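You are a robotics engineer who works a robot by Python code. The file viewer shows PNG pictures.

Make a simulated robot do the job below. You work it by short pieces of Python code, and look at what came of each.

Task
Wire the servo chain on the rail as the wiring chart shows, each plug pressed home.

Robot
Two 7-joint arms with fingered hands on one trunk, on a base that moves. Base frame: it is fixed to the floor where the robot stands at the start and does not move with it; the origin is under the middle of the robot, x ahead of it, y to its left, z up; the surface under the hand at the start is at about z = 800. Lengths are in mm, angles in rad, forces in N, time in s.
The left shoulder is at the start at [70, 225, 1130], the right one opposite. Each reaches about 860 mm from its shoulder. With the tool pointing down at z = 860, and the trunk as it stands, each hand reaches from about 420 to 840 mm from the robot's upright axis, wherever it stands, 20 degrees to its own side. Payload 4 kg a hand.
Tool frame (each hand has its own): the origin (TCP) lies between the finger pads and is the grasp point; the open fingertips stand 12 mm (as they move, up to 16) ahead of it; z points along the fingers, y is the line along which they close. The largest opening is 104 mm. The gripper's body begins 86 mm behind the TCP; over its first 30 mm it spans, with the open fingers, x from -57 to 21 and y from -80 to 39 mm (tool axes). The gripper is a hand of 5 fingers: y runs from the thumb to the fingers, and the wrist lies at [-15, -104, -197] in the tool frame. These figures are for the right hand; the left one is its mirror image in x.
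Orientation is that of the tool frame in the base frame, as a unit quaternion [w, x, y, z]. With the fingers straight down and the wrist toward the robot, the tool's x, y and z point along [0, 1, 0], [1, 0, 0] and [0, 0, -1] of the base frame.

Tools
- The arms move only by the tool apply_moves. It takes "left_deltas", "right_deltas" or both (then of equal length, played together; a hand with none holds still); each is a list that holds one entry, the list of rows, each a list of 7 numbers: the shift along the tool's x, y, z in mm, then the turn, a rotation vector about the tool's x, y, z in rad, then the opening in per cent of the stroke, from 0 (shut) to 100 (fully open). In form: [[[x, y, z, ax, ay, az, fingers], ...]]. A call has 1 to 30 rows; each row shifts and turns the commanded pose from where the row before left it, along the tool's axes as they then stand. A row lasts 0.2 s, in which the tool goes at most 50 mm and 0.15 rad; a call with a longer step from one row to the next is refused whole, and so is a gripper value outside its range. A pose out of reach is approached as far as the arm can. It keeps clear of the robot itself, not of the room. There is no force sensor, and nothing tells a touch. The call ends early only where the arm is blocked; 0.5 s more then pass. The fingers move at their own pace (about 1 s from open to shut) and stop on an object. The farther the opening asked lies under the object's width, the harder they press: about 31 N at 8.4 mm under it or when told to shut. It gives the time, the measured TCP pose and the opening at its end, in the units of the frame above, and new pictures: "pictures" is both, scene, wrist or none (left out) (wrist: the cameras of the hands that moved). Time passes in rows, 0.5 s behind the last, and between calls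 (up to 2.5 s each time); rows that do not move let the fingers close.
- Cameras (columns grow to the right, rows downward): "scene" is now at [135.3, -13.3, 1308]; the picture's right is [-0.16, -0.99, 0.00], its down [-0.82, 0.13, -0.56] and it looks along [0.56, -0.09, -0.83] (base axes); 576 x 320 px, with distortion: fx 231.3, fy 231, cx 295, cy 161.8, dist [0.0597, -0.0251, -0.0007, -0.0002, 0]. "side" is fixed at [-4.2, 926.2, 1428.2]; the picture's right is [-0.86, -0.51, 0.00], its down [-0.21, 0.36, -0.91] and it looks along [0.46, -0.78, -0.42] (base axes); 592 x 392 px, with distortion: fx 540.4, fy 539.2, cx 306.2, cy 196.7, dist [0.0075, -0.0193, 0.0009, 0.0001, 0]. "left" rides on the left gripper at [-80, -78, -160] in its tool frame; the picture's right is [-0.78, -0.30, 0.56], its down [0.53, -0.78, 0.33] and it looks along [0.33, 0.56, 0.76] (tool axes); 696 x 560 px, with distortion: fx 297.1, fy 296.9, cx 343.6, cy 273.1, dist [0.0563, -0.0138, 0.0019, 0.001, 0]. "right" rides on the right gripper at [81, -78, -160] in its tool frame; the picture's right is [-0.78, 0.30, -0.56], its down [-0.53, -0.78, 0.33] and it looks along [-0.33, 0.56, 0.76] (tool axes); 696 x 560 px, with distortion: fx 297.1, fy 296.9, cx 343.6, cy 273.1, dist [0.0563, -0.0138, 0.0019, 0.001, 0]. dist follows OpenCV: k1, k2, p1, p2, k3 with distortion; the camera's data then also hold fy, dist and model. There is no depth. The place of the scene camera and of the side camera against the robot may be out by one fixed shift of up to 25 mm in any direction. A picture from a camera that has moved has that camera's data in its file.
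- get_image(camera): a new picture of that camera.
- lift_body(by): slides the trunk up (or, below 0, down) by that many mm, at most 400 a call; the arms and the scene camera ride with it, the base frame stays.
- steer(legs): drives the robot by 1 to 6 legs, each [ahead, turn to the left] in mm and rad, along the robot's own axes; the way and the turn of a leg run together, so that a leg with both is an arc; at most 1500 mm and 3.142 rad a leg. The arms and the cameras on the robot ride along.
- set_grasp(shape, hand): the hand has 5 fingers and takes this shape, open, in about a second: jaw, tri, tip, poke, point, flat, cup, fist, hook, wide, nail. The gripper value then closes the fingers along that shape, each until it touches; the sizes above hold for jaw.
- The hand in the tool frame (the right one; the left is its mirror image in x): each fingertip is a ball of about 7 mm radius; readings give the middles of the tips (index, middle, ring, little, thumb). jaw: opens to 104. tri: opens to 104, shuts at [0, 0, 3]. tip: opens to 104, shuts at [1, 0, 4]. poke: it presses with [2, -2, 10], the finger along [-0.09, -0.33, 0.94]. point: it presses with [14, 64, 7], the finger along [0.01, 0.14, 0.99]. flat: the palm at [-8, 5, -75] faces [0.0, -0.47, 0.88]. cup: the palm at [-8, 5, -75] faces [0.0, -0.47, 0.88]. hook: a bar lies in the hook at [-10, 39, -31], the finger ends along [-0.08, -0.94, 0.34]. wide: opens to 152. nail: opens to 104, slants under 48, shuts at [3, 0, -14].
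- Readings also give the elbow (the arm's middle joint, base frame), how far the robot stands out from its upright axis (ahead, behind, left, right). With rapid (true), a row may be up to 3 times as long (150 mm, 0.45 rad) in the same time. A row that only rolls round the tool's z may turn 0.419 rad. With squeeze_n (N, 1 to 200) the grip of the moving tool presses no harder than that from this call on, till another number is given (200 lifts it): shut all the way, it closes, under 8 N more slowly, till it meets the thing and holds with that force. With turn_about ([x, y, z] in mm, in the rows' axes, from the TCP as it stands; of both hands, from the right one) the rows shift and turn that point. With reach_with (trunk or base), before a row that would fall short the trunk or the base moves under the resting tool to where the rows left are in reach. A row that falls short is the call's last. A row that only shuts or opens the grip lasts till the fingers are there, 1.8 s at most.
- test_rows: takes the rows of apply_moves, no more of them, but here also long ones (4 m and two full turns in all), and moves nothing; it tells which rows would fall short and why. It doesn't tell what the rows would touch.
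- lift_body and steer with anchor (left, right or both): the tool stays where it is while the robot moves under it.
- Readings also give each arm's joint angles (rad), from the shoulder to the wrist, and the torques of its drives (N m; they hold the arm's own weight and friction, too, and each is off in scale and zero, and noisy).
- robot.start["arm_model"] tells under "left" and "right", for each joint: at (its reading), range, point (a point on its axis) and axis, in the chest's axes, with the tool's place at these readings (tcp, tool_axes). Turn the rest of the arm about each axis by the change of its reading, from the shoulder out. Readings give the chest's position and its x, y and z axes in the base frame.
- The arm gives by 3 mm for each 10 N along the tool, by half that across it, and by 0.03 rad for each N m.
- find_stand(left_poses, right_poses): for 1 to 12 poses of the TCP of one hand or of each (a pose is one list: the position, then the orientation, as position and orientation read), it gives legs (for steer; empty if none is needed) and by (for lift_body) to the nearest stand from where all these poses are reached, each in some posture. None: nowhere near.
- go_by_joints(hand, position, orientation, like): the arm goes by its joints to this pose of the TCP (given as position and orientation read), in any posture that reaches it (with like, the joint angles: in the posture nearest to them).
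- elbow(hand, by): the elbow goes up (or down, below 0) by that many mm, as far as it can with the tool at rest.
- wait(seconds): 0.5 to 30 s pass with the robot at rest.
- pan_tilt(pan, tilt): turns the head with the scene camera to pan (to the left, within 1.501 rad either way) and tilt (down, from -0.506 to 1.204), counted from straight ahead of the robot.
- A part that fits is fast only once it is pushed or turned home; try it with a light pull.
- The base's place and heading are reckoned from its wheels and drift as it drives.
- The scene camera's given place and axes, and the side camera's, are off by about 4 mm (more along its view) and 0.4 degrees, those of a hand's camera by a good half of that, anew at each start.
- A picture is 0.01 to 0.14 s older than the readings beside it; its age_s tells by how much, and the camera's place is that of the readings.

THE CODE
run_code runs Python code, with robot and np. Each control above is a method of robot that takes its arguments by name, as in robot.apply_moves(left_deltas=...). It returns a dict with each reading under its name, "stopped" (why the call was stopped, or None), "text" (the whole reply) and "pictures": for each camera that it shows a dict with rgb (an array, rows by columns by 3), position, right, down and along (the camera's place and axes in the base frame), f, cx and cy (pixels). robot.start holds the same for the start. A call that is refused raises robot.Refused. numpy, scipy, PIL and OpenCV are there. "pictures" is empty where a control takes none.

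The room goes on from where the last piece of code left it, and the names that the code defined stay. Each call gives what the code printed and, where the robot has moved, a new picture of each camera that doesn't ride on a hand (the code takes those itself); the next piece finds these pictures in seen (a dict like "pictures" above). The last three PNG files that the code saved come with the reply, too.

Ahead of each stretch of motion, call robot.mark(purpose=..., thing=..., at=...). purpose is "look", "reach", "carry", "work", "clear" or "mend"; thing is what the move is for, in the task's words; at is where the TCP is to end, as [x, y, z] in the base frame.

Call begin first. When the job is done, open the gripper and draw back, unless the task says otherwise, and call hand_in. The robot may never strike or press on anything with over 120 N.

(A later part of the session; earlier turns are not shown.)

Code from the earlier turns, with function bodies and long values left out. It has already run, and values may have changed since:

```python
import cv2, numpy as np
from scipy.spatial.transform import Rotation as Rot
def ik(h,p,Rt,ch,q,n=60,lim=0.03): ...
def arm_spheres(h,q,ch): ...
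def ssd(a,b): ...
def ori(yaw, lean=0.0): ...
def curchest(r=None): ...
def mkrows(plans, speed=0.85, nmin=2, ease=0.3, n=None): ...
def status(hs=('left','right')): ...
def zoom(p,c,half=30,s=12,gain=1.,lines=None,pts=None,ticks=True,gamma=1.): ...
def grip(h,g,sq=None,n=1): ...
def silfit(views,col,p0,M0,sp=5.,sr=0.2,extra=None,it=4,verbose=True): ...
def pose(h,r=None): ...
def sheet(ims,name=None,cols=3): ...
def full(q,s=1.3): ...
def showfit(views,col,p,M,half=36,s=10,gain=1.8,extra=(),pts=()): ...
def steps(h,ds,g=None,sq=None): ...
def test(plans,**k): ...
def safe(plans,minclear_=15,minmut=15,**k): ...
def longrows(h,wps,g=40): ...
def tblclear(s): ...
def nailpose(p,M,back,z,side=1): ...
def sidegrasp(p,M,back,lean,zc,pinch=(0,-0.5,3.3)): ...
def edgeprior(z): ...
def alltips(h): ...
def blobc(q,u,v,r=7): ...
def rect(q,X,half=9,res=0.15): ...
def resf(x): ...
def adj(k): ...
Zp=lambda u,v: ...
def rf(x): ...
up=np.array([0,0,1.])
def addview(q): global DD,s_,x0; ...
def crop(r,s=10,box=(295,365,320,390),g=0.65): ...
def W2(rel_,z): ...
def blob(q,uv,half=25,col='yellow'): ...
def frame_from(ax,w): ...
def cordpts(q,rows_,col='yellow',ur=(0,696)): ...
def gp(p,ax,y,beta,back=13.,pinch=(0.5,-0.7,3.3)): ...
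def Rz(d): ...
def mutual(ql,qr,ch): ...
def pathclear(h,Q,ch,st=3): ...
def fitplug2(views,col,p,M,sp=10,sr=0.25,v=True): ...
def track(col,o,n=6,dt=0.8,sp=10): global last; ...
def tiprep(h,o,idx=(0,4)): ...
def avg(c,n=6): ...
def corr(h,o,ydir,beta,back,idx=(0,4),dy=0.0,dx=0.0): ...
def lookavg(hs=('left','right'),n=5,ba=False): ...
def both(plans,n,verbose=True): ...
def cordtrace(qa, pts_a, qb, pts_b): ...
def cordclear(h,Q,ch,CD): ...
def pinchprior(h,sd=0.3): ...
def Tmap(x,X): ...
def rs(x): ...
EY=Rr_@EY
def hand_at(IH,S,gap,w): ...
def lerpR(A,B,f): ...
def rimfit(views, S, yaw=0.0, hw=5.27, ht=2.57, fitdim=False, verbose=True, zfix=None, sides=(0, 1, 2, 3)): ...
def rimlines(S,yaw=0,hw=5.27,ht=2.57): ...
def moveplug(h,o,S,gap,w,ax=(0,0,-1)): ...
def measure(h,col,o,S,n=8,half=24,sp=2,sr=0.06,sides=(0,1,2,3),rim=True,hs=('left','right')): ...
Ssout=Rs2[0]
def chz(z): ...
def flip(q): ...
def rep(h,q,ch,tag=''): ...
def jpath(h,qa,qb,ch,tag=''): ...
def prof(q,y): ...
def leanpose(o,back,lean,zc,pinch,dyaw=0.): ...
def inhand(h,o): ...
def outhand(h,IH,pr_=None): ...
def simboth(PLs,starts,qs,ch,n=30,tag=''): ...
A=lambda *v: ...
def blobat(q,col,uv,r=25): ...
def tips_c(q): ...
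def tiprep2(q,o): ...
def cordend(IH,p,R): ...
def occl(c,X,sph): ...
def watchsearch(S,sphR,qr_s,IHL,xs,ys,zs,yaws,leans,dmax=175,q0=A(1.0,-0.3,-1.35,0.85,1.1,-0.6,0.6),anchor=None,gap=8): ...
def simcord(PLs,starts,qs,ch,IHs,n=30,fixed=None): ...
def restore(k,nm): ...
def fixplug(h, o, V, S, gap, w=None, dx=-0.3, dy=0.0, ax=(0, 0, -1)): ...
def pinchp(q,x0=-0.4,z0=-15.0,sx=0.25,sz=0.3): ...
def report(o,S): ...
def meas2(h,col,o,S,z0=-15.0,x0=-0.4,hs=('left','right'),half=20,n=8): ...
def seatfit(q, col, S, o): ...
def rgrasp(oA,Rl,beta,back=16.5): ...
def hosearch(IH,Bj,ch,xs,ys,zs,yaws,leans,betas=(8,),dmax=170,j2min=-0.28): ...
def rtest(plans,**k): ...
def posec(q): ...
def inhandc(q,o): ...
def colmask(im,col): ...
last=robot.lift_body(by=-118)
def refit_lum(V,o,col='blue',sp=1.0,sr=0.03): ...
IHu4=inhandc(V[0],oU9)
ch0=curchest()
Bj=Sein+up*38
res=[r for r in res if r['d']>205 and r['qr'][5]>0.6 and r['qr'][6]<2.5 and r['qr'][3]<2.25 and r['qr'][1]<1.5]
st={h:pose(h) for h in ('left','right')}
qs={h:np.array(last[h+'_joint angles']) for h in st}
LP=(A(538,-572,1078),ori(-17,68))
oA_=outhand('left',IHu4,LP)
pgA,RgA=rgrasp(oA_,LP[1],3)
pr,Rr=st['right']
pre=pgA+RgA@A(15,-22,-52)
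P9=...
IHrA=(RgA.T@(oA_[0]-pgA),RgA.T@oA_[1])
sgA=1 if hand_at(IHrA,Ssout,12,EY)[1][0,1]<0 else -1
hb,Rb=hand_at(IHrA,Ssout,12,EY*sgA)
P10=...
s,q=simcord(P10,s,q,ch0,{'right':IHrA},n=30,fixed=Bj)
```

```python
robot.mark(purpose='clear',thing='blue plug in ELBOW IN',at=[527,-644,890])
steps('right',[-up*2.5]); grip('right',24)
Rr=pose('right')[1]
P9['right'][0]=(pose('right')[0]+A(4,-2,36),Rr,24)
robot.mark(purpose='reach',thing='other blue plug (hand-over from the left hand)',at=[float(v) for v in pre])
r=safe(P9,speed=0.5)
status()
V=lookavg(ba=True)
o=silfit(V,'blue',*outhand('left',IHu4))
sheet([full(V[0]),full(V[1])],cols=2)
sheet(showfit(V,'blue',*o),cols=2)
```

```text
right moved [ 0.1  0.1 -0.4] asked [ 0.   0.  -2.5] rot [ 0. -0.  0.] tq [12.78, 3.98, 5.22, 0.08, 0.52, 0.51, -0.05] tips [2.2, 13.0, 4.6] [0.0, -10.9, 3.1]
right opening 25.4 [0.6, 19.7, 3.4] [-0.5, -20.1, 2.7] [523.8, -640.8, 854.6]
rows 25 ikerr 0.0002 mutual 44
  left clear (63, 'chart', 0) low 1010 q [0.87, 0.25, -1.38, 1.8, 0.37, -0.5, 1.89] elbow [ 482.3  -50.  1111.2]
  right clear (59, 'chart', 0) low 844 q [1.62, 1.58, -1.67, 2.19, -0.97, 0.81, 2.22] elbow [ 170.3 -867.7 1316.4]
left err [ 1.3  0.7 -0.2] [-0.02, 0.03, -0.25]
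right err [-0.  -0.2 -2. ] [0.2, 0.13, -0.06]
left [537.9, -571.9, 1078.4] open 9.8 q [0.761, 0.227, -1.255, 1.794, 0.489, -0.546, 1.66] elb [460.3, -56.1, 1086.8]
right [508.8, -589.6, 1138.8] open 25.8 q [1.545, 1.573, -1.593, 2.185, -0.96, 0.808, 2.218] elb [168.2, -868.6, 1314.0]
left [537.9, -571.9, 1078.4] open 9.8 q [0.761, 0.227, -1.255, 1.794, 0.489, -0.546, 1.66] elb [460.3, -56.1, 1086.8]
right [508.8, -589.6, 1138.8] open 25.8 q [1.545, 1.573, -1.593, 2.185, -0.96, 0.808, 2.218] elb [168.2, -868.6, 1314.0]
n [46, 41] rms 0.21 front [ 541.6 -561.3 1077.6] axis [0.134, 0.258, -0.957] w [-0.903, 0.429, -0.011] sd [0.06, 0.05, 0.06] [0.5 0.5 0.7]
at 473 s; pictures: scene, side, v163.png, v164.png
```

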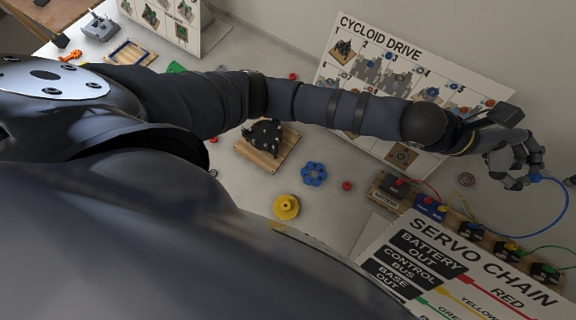

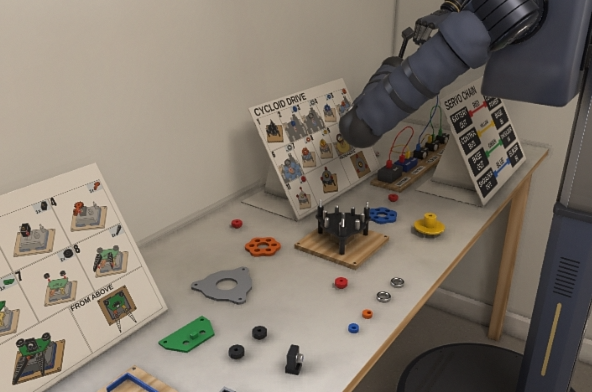

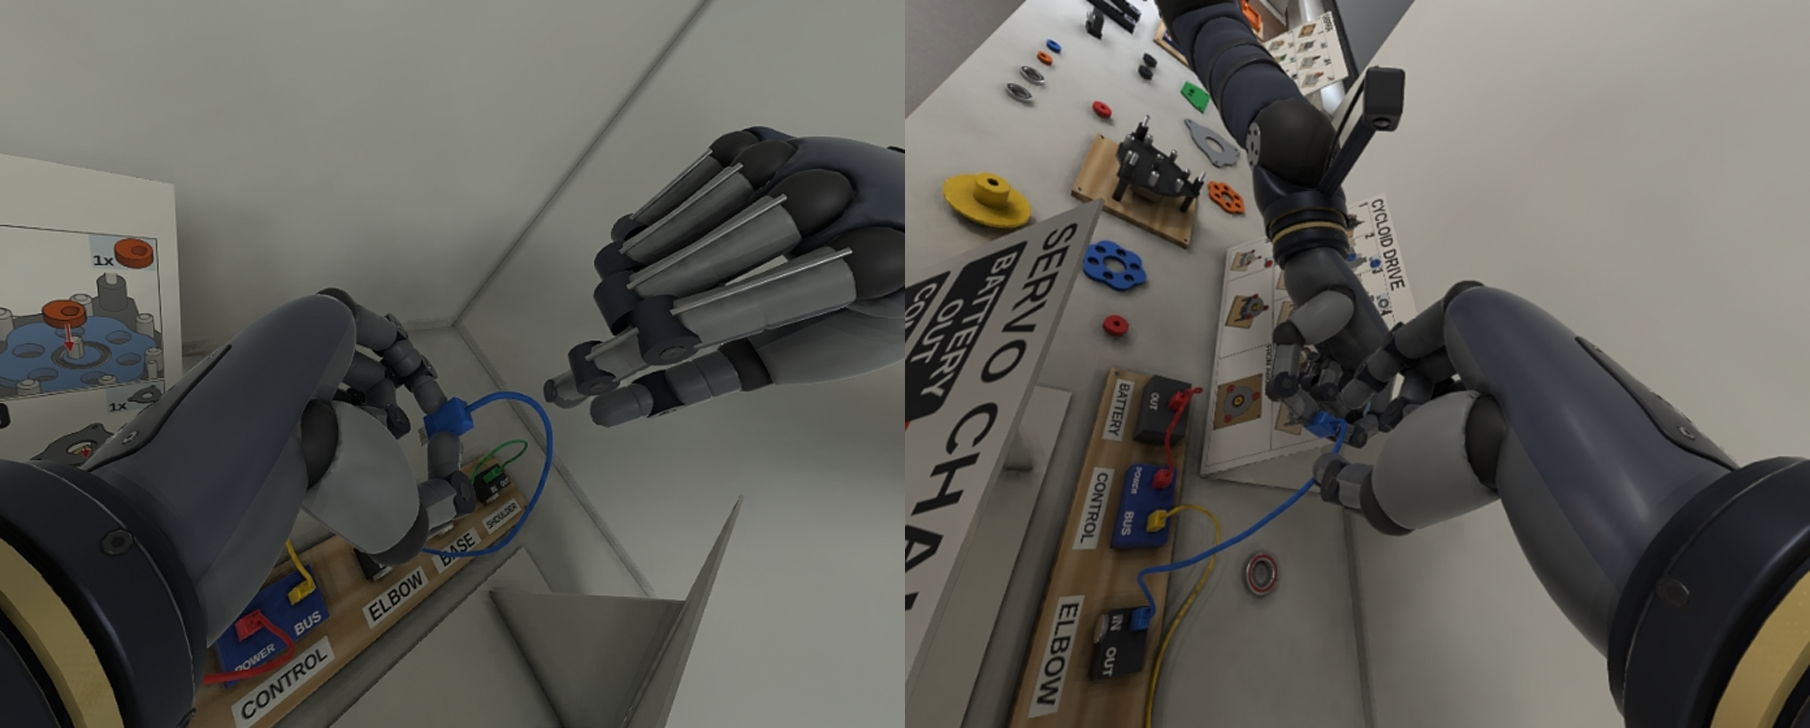

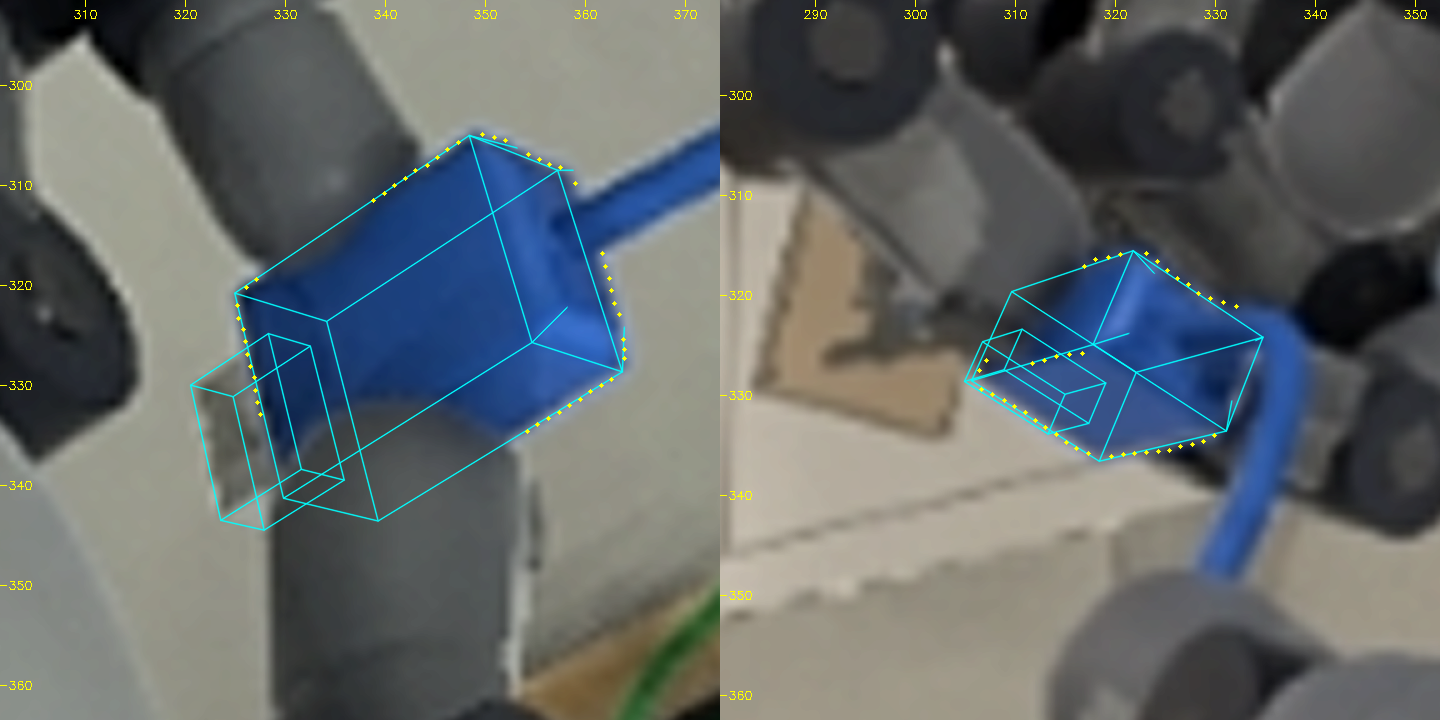

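```python
oB=o;VB=V
sheet([zoom(V[0],(380,360),90,5,1.6),zoom(V[1],(280,390),100,4,1.6)],cols=2)
pa=np.array([(472,401),(485,396),(500,395),(516,396),(530,402),(541,413),(547,425),(550,455),(540,495),(520,530),(490,548),(460,553),(425,549)])/1.3
pb=np.array([(428,423),(434,419),(439,423),(437,438),(430,455),(410,480),(375,512),(325,545),(285,562),(245,570),(236,585),(243,612)])/1.3
C=cordtrace(V[0],pa,V[1],pb)
pg,Rg=rgrasp(o,pose('left')[1],3)
print(pg,Rg)
for c in C: print(c, Rg.T@(c-pg))
print('right now in grasp frame',Rg.T@(pose('right')[0]-pg), np.degrees(Rot.from_matrix(Rg.T@pose('right')[1]).as_rotvec()))
print([Rg.T@(t-pg) for t in alltips('left')])
```

```text
[ 539.5 -566.  1096.7] [[-0.9  0.4  0.2]
 [ 0.4  0.9  0.2]
 [-0.1  0.3 -1. ]]
[ 539.8 -567.8 1103.9] [-1.5  0.6 -7.2]
[ 540.3 -583.6 1099.3] [ -8.7 -14.1  -6.5]
[ 535.7 -583.2 1107. ] [ -4.8 -13.5 -14.6]
[ 530.7 -585.7 1112.2] [ -1.7 -16.2 -21. ]
[ 525.2 -594.1 1110.6] [ -0.5 -26.2 -22.5]
[ 518.4 -601.2 1107. ] [  2.7 -36.1 -21.9]
[ 512.2 -607.8 1100.8] [  5.7 -46.2 -18.7]
[ 498.9 -619.  1082.6] [ 13.8 -66.6  -6.4]
[ 483.5 -626.6 1053.4] [ 26.  -87.9  16.9]
[ 469.5 -641.2 1008.4] [  34.8 -119.3   53.9]
[ 472.2 -628.9  987.5] [  39.1 -113.7   77.3]
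[ 480.3 -625.9  961. ] [  34.8 -115.4  104.8]
[ 494.6 -625.7  925. ] [  24.2 -119.9  141.8]
right now in grasp frame [ 13.9 -22.  -50.5] [ 1.4  0.5 -1.3]
[array([-11.2,   4. ,  12.7]), array([ 6. , 43.6, 19.4]), array([ 9.7, 53.7, 35.6]), array([12.3, 59.6, 47.4]), array([13.1,  3.7, 11.9])]
at 473 s; pictures: v165.png
```

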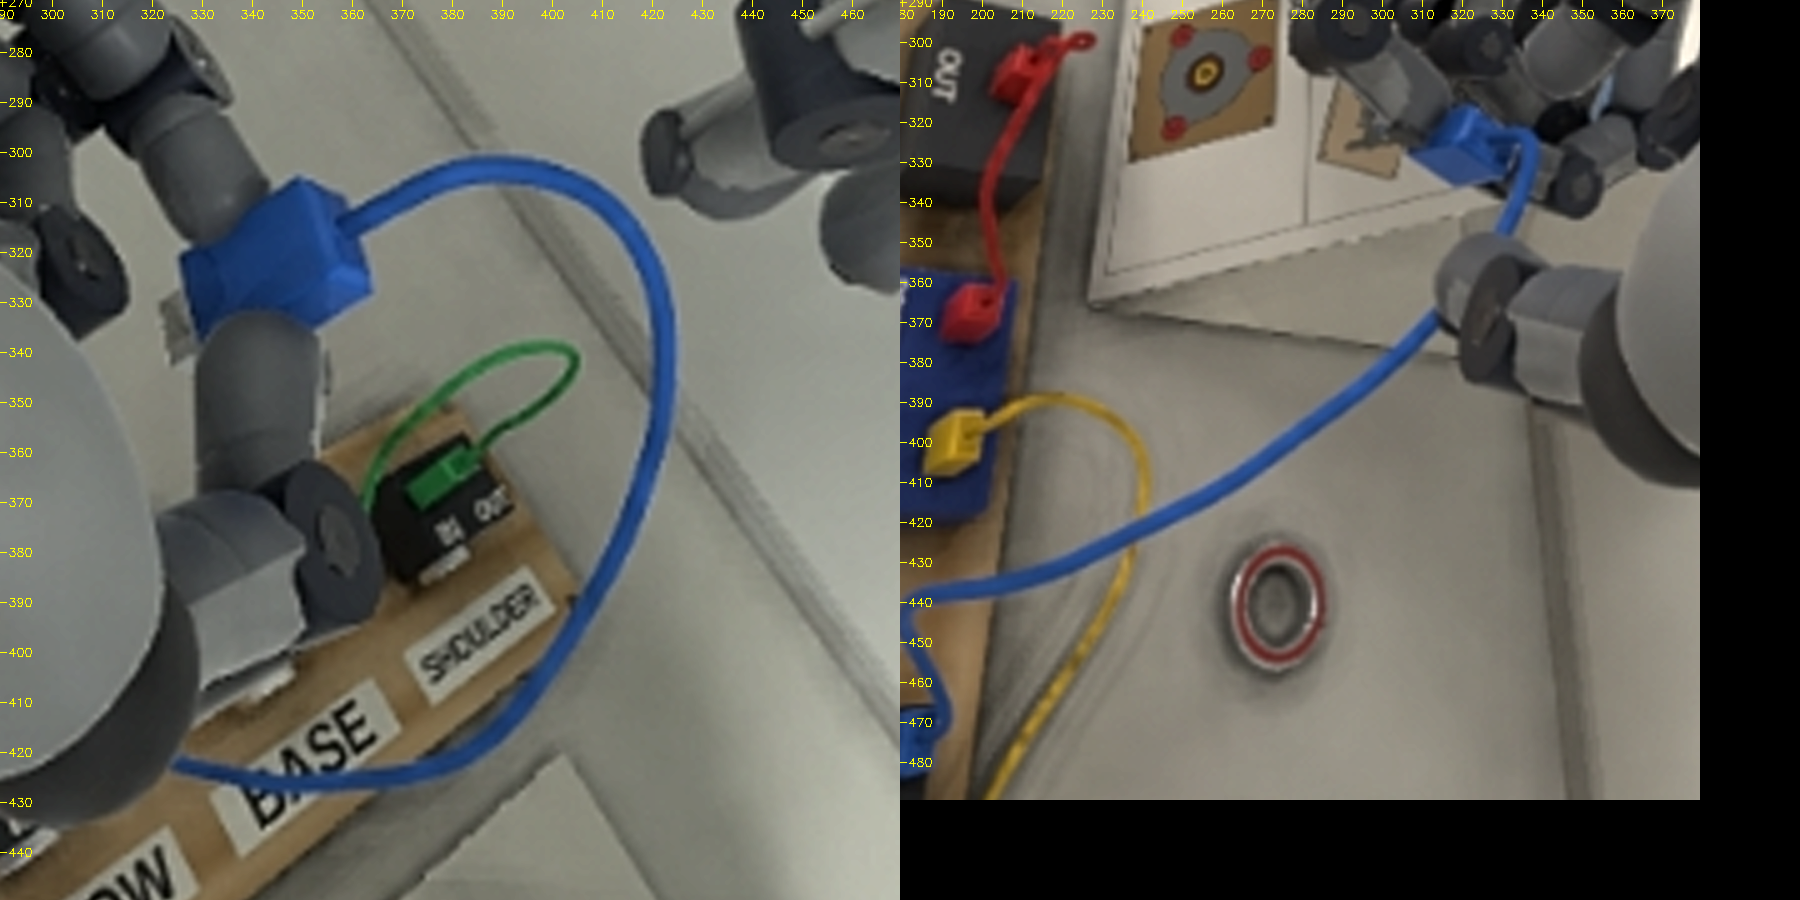

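```python
pc,Rc=posec(V[1]); print('corr offset',pc-pose('right')[0], np.degrees(Rot.from_matrix(Rc@pose('right')[1].T).as_rotvec()))
off=pose('right')[0]-pc
W=lambda x,y,z: pg+off+Rg@np.array([x,y,z],float)
PL={'right':[(W(19,-4,-33),Rg,26),(W(15,0,-17),Rg,25),(W(8,0,-10),Rg,24),(W(0,0,-7),Rg,24)]}
test(PL,speed=0.15)
```

```text
corr offset [ 0.4 -0.2  0.9] [ 0.  -0.1 -0. ]
rows 11 ikerr 0.0002 mutual 4
  right clear (68, 'wallR', 0) low 1088 q [1.47, 1.46, -1.66, 2.14, -1.02, 0.64, 2.22] elbow [ 208.5 -866.4 1309.7]
every row is in reach
at 473 s; pictures: scene, side
```

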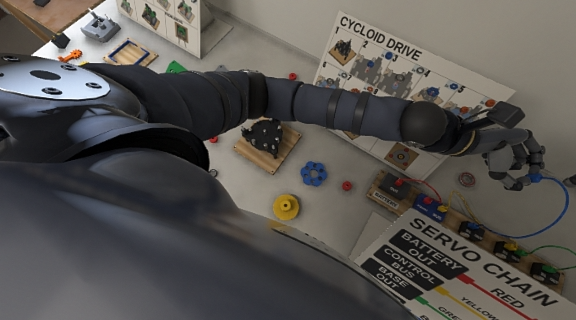

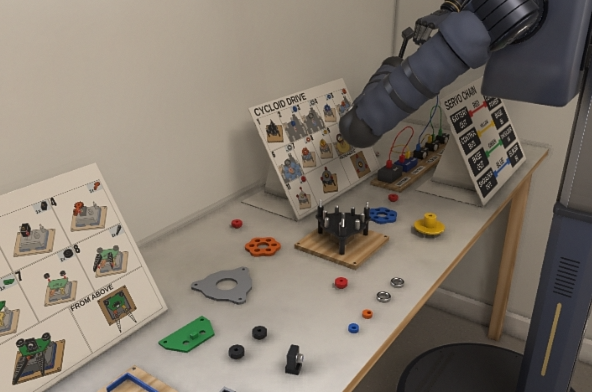

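```python
rows,tr=mkrows(PL,speed=0.15)
for p,M in zip(*tr['right']): print(Rg.T@(p-pg-off))
```

```text
[ 13.4 -21.7 -51.4]
[ 14.4 -19.7 -50.2]
[ 16.1 -16.  -47.5]
[ 17.9 -11.  -43. ]
[ 18.9  -6.6 -37.6]
[ 19.   -3.6 -32.2]
[ 18.   -1.5 -25.4]
[ 15.8  -0.1 -18.4]
[ 11.5  -0.  -12.7]
[ 6.3  0.1 -9.1]
[ 2.2  0.  -7.5]
[ 0.  0. -7.]
at 473 s; pictures: none, as the robot has not moved
```

```python
sl=arm_spheres('left',np.array(last['left_joint angles']),curchest()); q=np.array(last['right_joint angles'])
for p,M in zip(*tr['right']):
    q,e=ik('right',p,M,curchest(),q,30,0.0); print(round(ssd(sl,arm_spheres('right',q,curchest())),1),end=' ')
robot.mark(purpose='reach',thing='other blue plug (hand-over from the left hand)',at=[float(v) for v in pg])
safe(PL,minmut=2,speed=0.15)
V=lookavg(ba=True)
o=silfit(V,'blue',*oB)
tiprep2(V[1],o)
sheet([zoom(V[0],(370,340),90,5,1.6),zoom(V[1],(340,340),90,5,1.6)],cols=2)
sheet(showfit(V,'blue',*o),cols=2)
```

```text
42.7 41.1 37.7 32.6 26.0 19.9 13.1 7.0 4.3 5.2 5.9 6.7 rows 11 ikerr 0.0002 mutual 4
  right clear (68, 'wallR', 0) low 1088 q [1.47, 1.46, -1.66, 2.14, -1.02, 0.64, 2.22] elbow [ 208.5 -866.4 1309.7]
Traceback (most recent call last):
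  File "code78", line 9, in safe
    return go(plans,**k)
  File "code12", line 76, in go
    p,M=pose(h);print(h,'err',p-tr[h][0][-1],(np.degrees(Rot.from_matrix(M@tr[h][1][-1].T).as_rotvec())).round(2).tolist())
        ~~~~^^^
  File "code33", line 9, in pose
    if k not in PC:PC.clear() if len(PC)>20 else None;PC[k]=(tcpof(pic(h),h),last)
                                                             ~~~~~^^^^^^^^^^
  File "code33", line 5, in tcpof
    Rt=Rc(p)@NM[h][1].T;return p['position']-Rt@NM[h][0],Rt
       ~~^^^
TypeError: 'numpy.ndarray' object is not callable
at 476 s; pictures: scene, side
```

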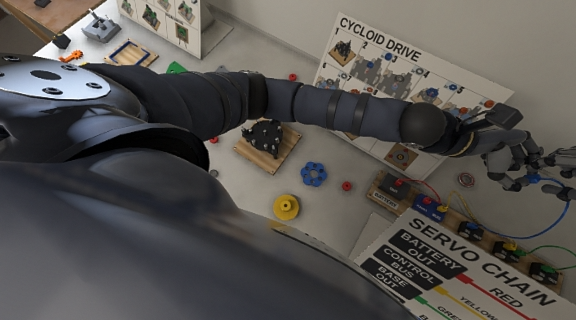

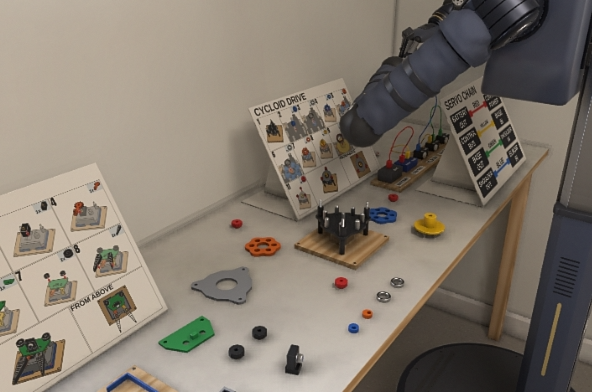

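```python
import linecache,re,types
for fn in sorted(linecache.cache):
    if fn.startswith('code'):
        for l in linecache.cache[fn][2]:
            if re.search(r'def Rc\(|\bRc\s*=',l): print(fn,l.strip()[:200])
used=set()
def names(c):
    import dis
    for i in dis.get_instructions(c):
        if i.opname=='LOAD_GLOBAL': used.add(i.argval)
    for k in c.co_consts:
        if isinstance(k,types.CodeType): names(k)
for k,v in list(globals().items()):
    if isinstance(v,types.FunctionType) and v.__code__.co_filename.startswith('code'): names(v.__code__)
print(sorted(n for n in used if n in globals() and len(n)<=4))
```

```text
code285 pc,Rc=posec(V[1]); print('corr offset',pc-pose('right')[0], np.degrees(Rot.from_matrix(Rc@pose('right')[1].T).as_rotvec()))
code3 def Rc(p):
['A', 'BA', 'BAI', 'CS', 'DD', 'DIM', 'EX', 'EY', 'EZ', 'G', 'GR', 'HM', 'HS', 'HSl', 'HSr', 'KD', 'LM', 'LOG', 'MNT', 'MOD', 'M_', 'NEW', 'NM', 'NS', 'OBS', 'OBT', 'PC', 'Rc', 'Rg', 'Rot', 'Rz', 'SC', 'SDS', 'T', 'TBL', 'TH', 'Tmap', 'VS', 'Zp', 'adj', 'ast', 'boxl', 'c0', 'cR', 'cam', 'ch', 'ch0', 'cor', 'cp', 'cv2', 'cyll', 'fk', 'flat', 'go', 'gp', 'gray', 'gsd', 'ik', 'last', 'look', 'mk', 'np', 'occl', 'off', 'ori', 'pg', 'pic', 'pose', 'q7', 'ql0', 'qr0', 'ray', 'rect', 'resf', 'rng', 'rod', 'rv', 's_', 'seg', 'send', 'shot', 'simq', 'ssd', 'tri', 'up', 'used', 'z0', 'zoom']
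at 476 s; pictures: none, as the robot has not moved
```

```python
L=linecache.cache['code3'][2]; i=[k for k,l in enumerate(L) if l.startswith('def Rc(')][0]; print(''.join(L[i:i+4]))
for k,v in list(globals().items()):
    if isinstance(v,types.FunctionType) and v.__code__.co_filename.startswith('code'):
        used=set(); names(v.__code__)
        if used&{'off','pg','Rg'}: print(k,used&{'off','pg','Rg'})
```

```text
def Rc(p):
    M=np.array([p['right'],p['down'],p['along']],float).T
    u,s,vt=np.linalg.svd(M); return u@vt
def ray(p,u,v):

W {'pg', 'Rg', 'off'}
at 476 s; pictures: none, as the robot has not moved
```

```python
def Rc(p):
    M=np.array([p['right'],p['down'],p['along']],float).T
    u,s,vt=np.linalg.svd(M); return u@vt
status()
print(Rg.T@(pose('right')[0]-pg-off))
V=lookavg(ba=True)
o=silfit(V,'blue',*oB)
tiprep2(V[1],o)
sheet([zoom(V[0],(370,340),90,5,1.6),zoom(V[1],(340,340),90,5,1.6)],cols=2)
sheet(showfit(V,'blue',*o),cols=2)
```

```text
left [537.4, -572.1, 1078.3] open 9.8 q [0.756, 0.227, -1.257, 1.789, 0.485, -0.539, 1.658] elb [459.5, -57.3, 1088.9]
right [538.2, -568.3, 1103.9] open 25.8 q [1.501, 1.45, -1.688, 2.136, -1.019, 0.648, 2.217] elb [211.3, -868.1, 1311.3]
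[-0.2 -0.4 -7.7]
n [45, 60] rms 0.3 front [ 541.2 -561.3 1077.4] axis [0.119, 0.295, -0.948] w [-0.905, 0.425, 0.019] sd [0.06, 0.04, 0.05] [0.4 0.4 0.4]
  tips(corr) in plug [  0.   20.8 -21.7] [  0.1 -20.2 -23.9]
at 476 s; pictures: v166.png, v167.png
```

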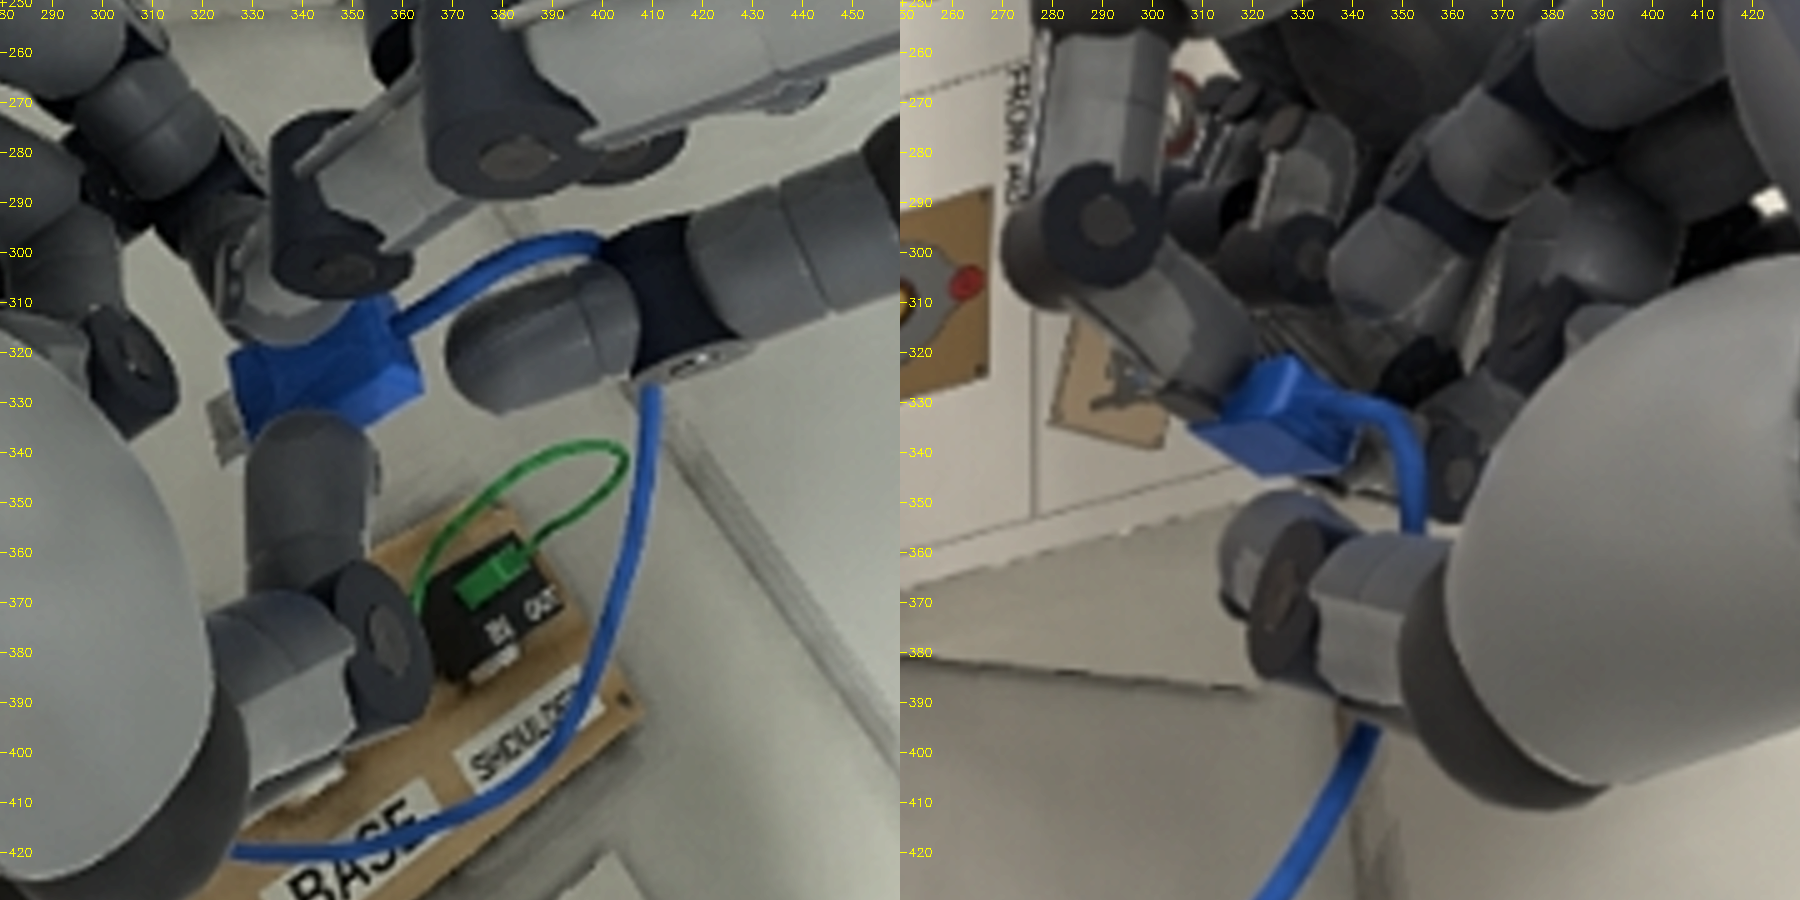

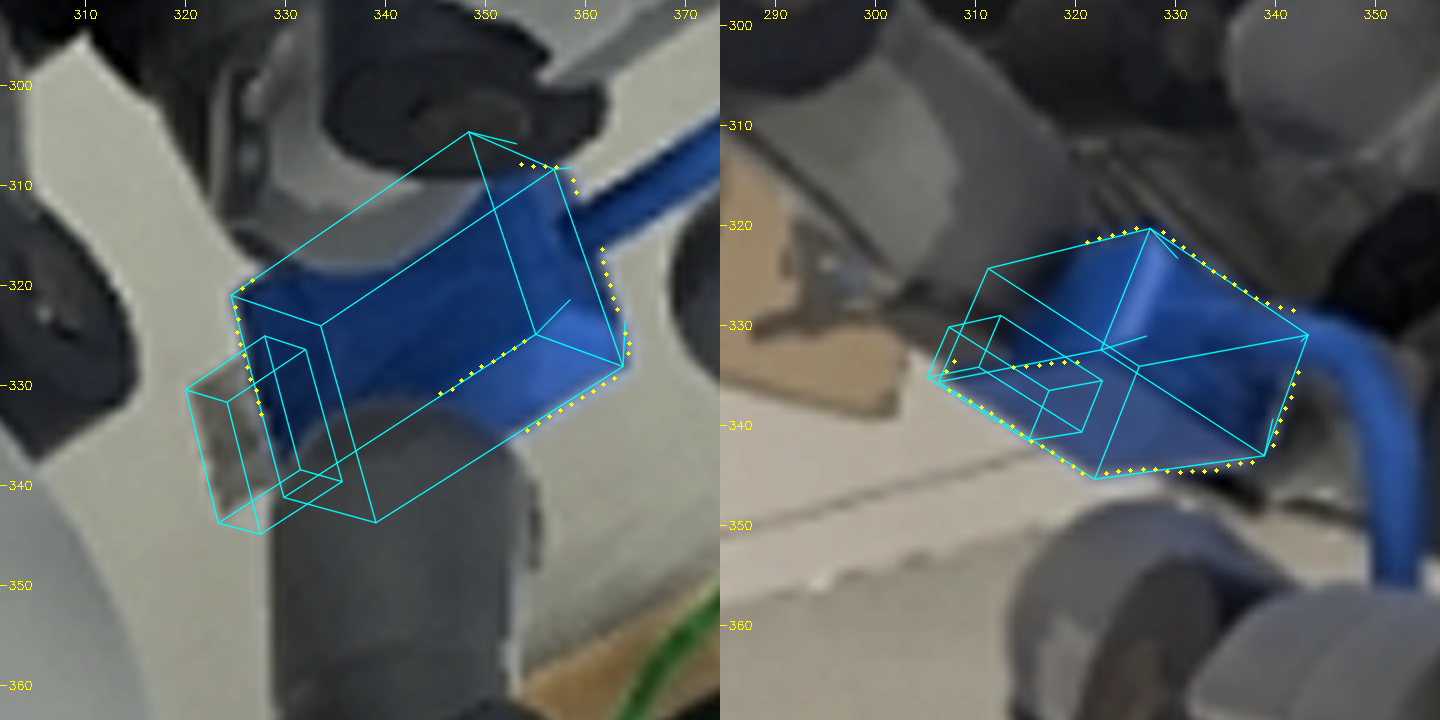

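```python
o1=o
d=o[1]@np.array([-0.2,0.0,5.5])
steps('right',[d*0.6,d*0.4],g=19)
V=lookavg(ba=False)
o=silfit(V,'blue',*o1,sr=0.05)
tiprep2(V[1],o)
sheet([zoom(V[0],(350,325),45,10,1.6),zoom(V[1],(335,335),45,10,1.6)],cols=2)
```

```text
right moved [ 1.5  1.3 -5.2] asked [ 0.8  1.5 -5.2] rot [-0.2 -0.   0. ] tq [8.41, 0.75, 6.55, 0.81, 0.47, -0.6, 0.03] tips [0.0, 15.9, 3.9] [-0.1, -17.2, 3.0]
n [33, 49] rms 0.25 front [ 542.4 -561.6 1077.2] axis [0.099, 0.228, -0.968] w [-0.9, 0.436, 0.01] sd [0.07, 0.05, 0.06] [0.4 0.6 0.5]
  tips(corr) in plug [  0.9  15.5 -18.2] [  0.2 -17.6 -17.9]
at 477 s; pictures: scene, side, v168.png
```

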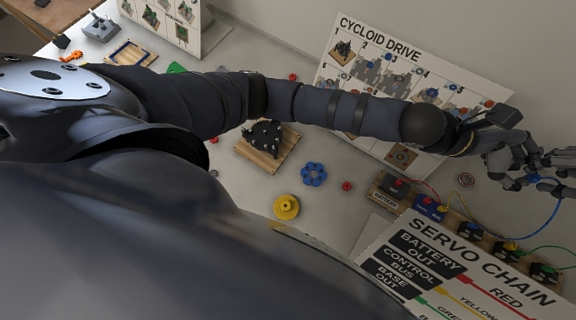

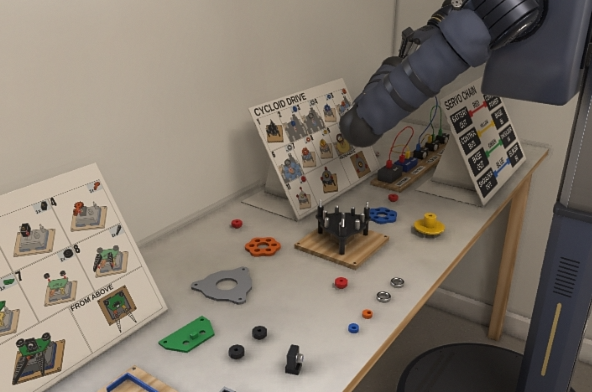

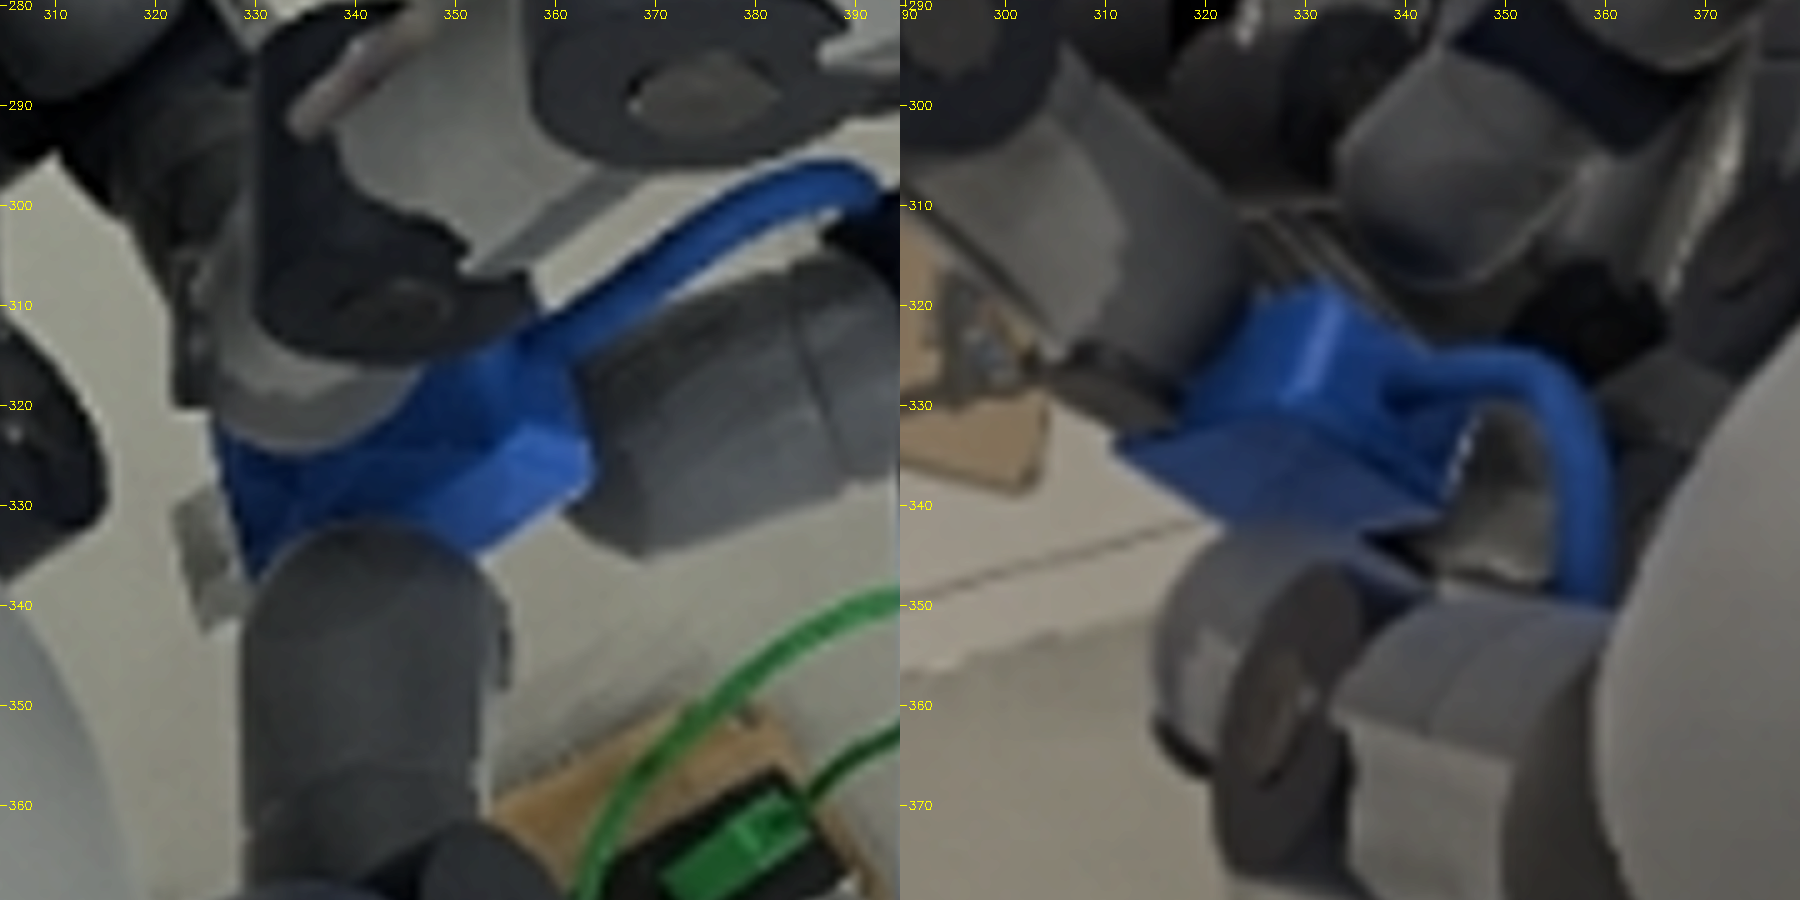

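```python
o2=o
d=o[1]@np.array([-0.6,0.7,0.6])
steps('right',[d],g=19)
grip('right',0,sq=7,n=4)
grip('right',0,sq=12,n=2)
V=lookavg(ba=False)
o=silfit(V,'blue',*o2,sr=0.05)
tiprep2(V[1],o)
sheet([zoom(V[0],(350,325),45,10,1.6),zoom(V[1],(335,335),45,10,1.6)],cols=2)
```

```text
right moved [1.2 1.7 0.5] asked [ 0.9  0.5 -0.4] rot [ 0.1 -0.   0. ] tq [8.42, 0.59, 6.65, 1.06, 0.41, -0.67, 0.08] tips [0.7, 17.2, 3.7] [0.1, -17.3, 3.1]
right opening 4.6 [0.7, 9.9, 3.5] [-0.7, -10.5, 3.3] [538.9, -565.6, 1099.0]
right opening 3.7 [1.2, 9.6, 3.5] [-0.3, -8.7, 2.7] [539.0, -565.7, 1099.0]
n [27, 23] rms 0.17 front [ 542.5 -560.9 1078.4] axis [0.068, 0.152, -0.986] w [-0.914, 0.407, -0.001] sd [0.06, 0.07, 0.09] [0.5 0.6 0.8]
  tips(corr) in plug [  1.1   8.5 -18.2] [ -0.1  -9.8 -16.8]
at 480 s; pictures: scene, side, v169.png
```

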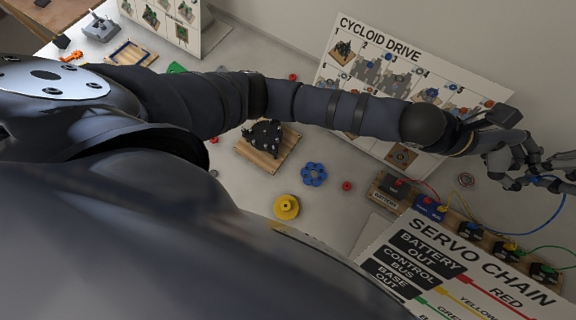

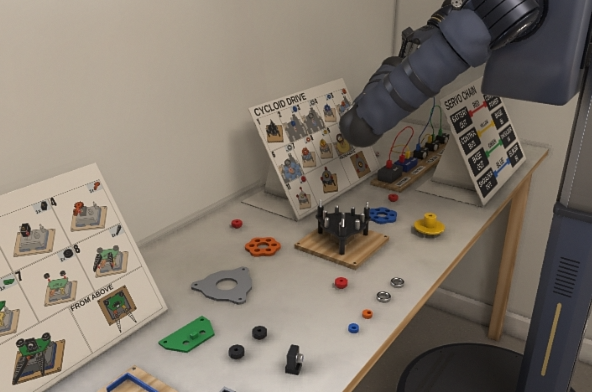

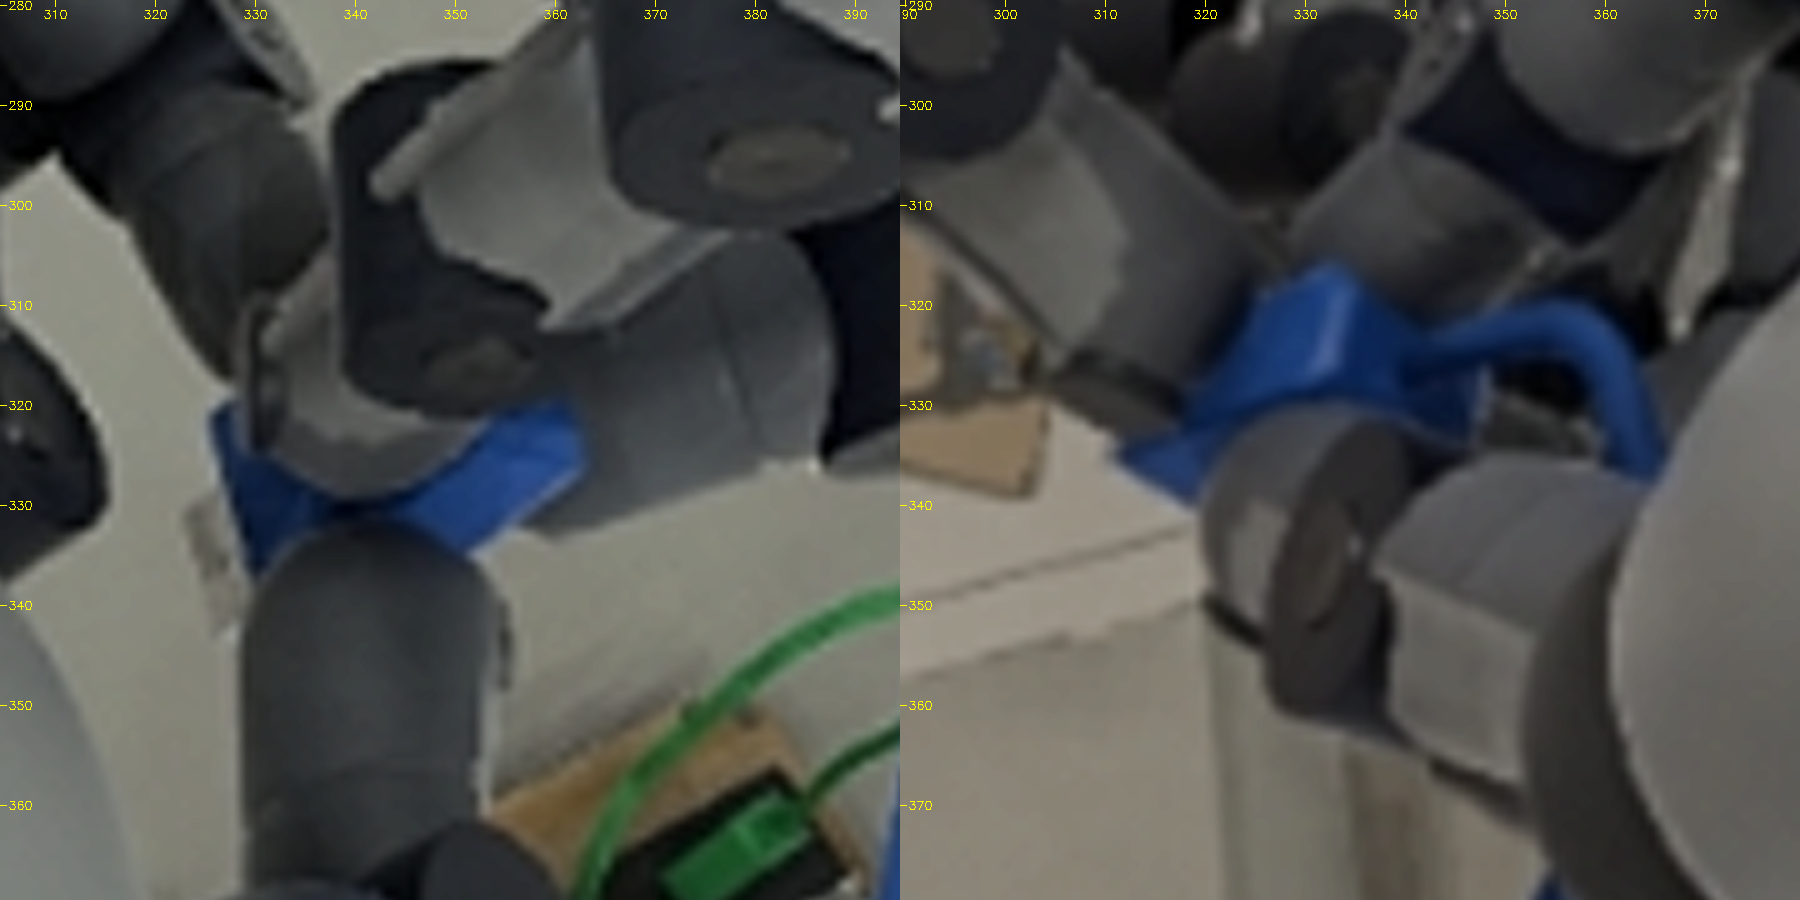

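```python
o3=o
pl,Rl=pose('left')
robot.mark(purpose='clear',thing='blue plug (left hand lets go)',at=[float(v) for v in pl-Rl[:,2]*45])
grip('left',28)
safe({'left':[(pl-Rl[:,2]*45,Rl,28)]},minmut=-10,speed=0.35)
V=lookavg(ba=True)
o=silfit(V,'blue',*o3,sr=0.1)
tiprep2(V[1],o)
IHf=inhandc(V[1],o); print(IHf)
sheet([full(V[0]),full(V[1])],cols=2)
sheet(showfit(V,'blue',*o),cols=2)
```

```text
left opening 27.5 [-1.1, 21.0, -12.7] [-2.0, -22.4, -15.0] [537.7, -572.4, 1078.3]
rows 4 ikerr 0.0 mutual 3
  left clear (91, 'chart', 0) low 1037 q [0.82, 0.35, -1.25, 1.86, 0.59, -0.52, 1.65] elbow [ 469.8  -17.1 1108.2]
left err [-0.2  1.  -1.4] [0.04, -0.03, -0.09]
left [555.7, -530.4, 1094.0] open 27.6 q [0.813, 0.353, -1.248, 1.864, 0.602, -0.518, 1.63] elb [466.2, -18.6, 1106.4]
n [58, 53] rms 0.31 front [ 541.4 -560.8 1078.5] axis [0.071, 0.179, -0.981] w [-0.91, 0.414, 0.009] sd [0.05, 0.06, 0.08] [0.5 0.5 0.5]
  tips(corr) in plug [  0.6   9.2 -17.3] [ -0.7  -9.2 -16.5]
(array([ 1.7, -1.1, 19.9]), array([[ 1. ,  0. ,  0.1],
       [-0. ,  1. , -0.1],
       [-0.1,  0.1,  1. ]]))
at 483 s; pictures: scene, side, v170.png, v171.png
```

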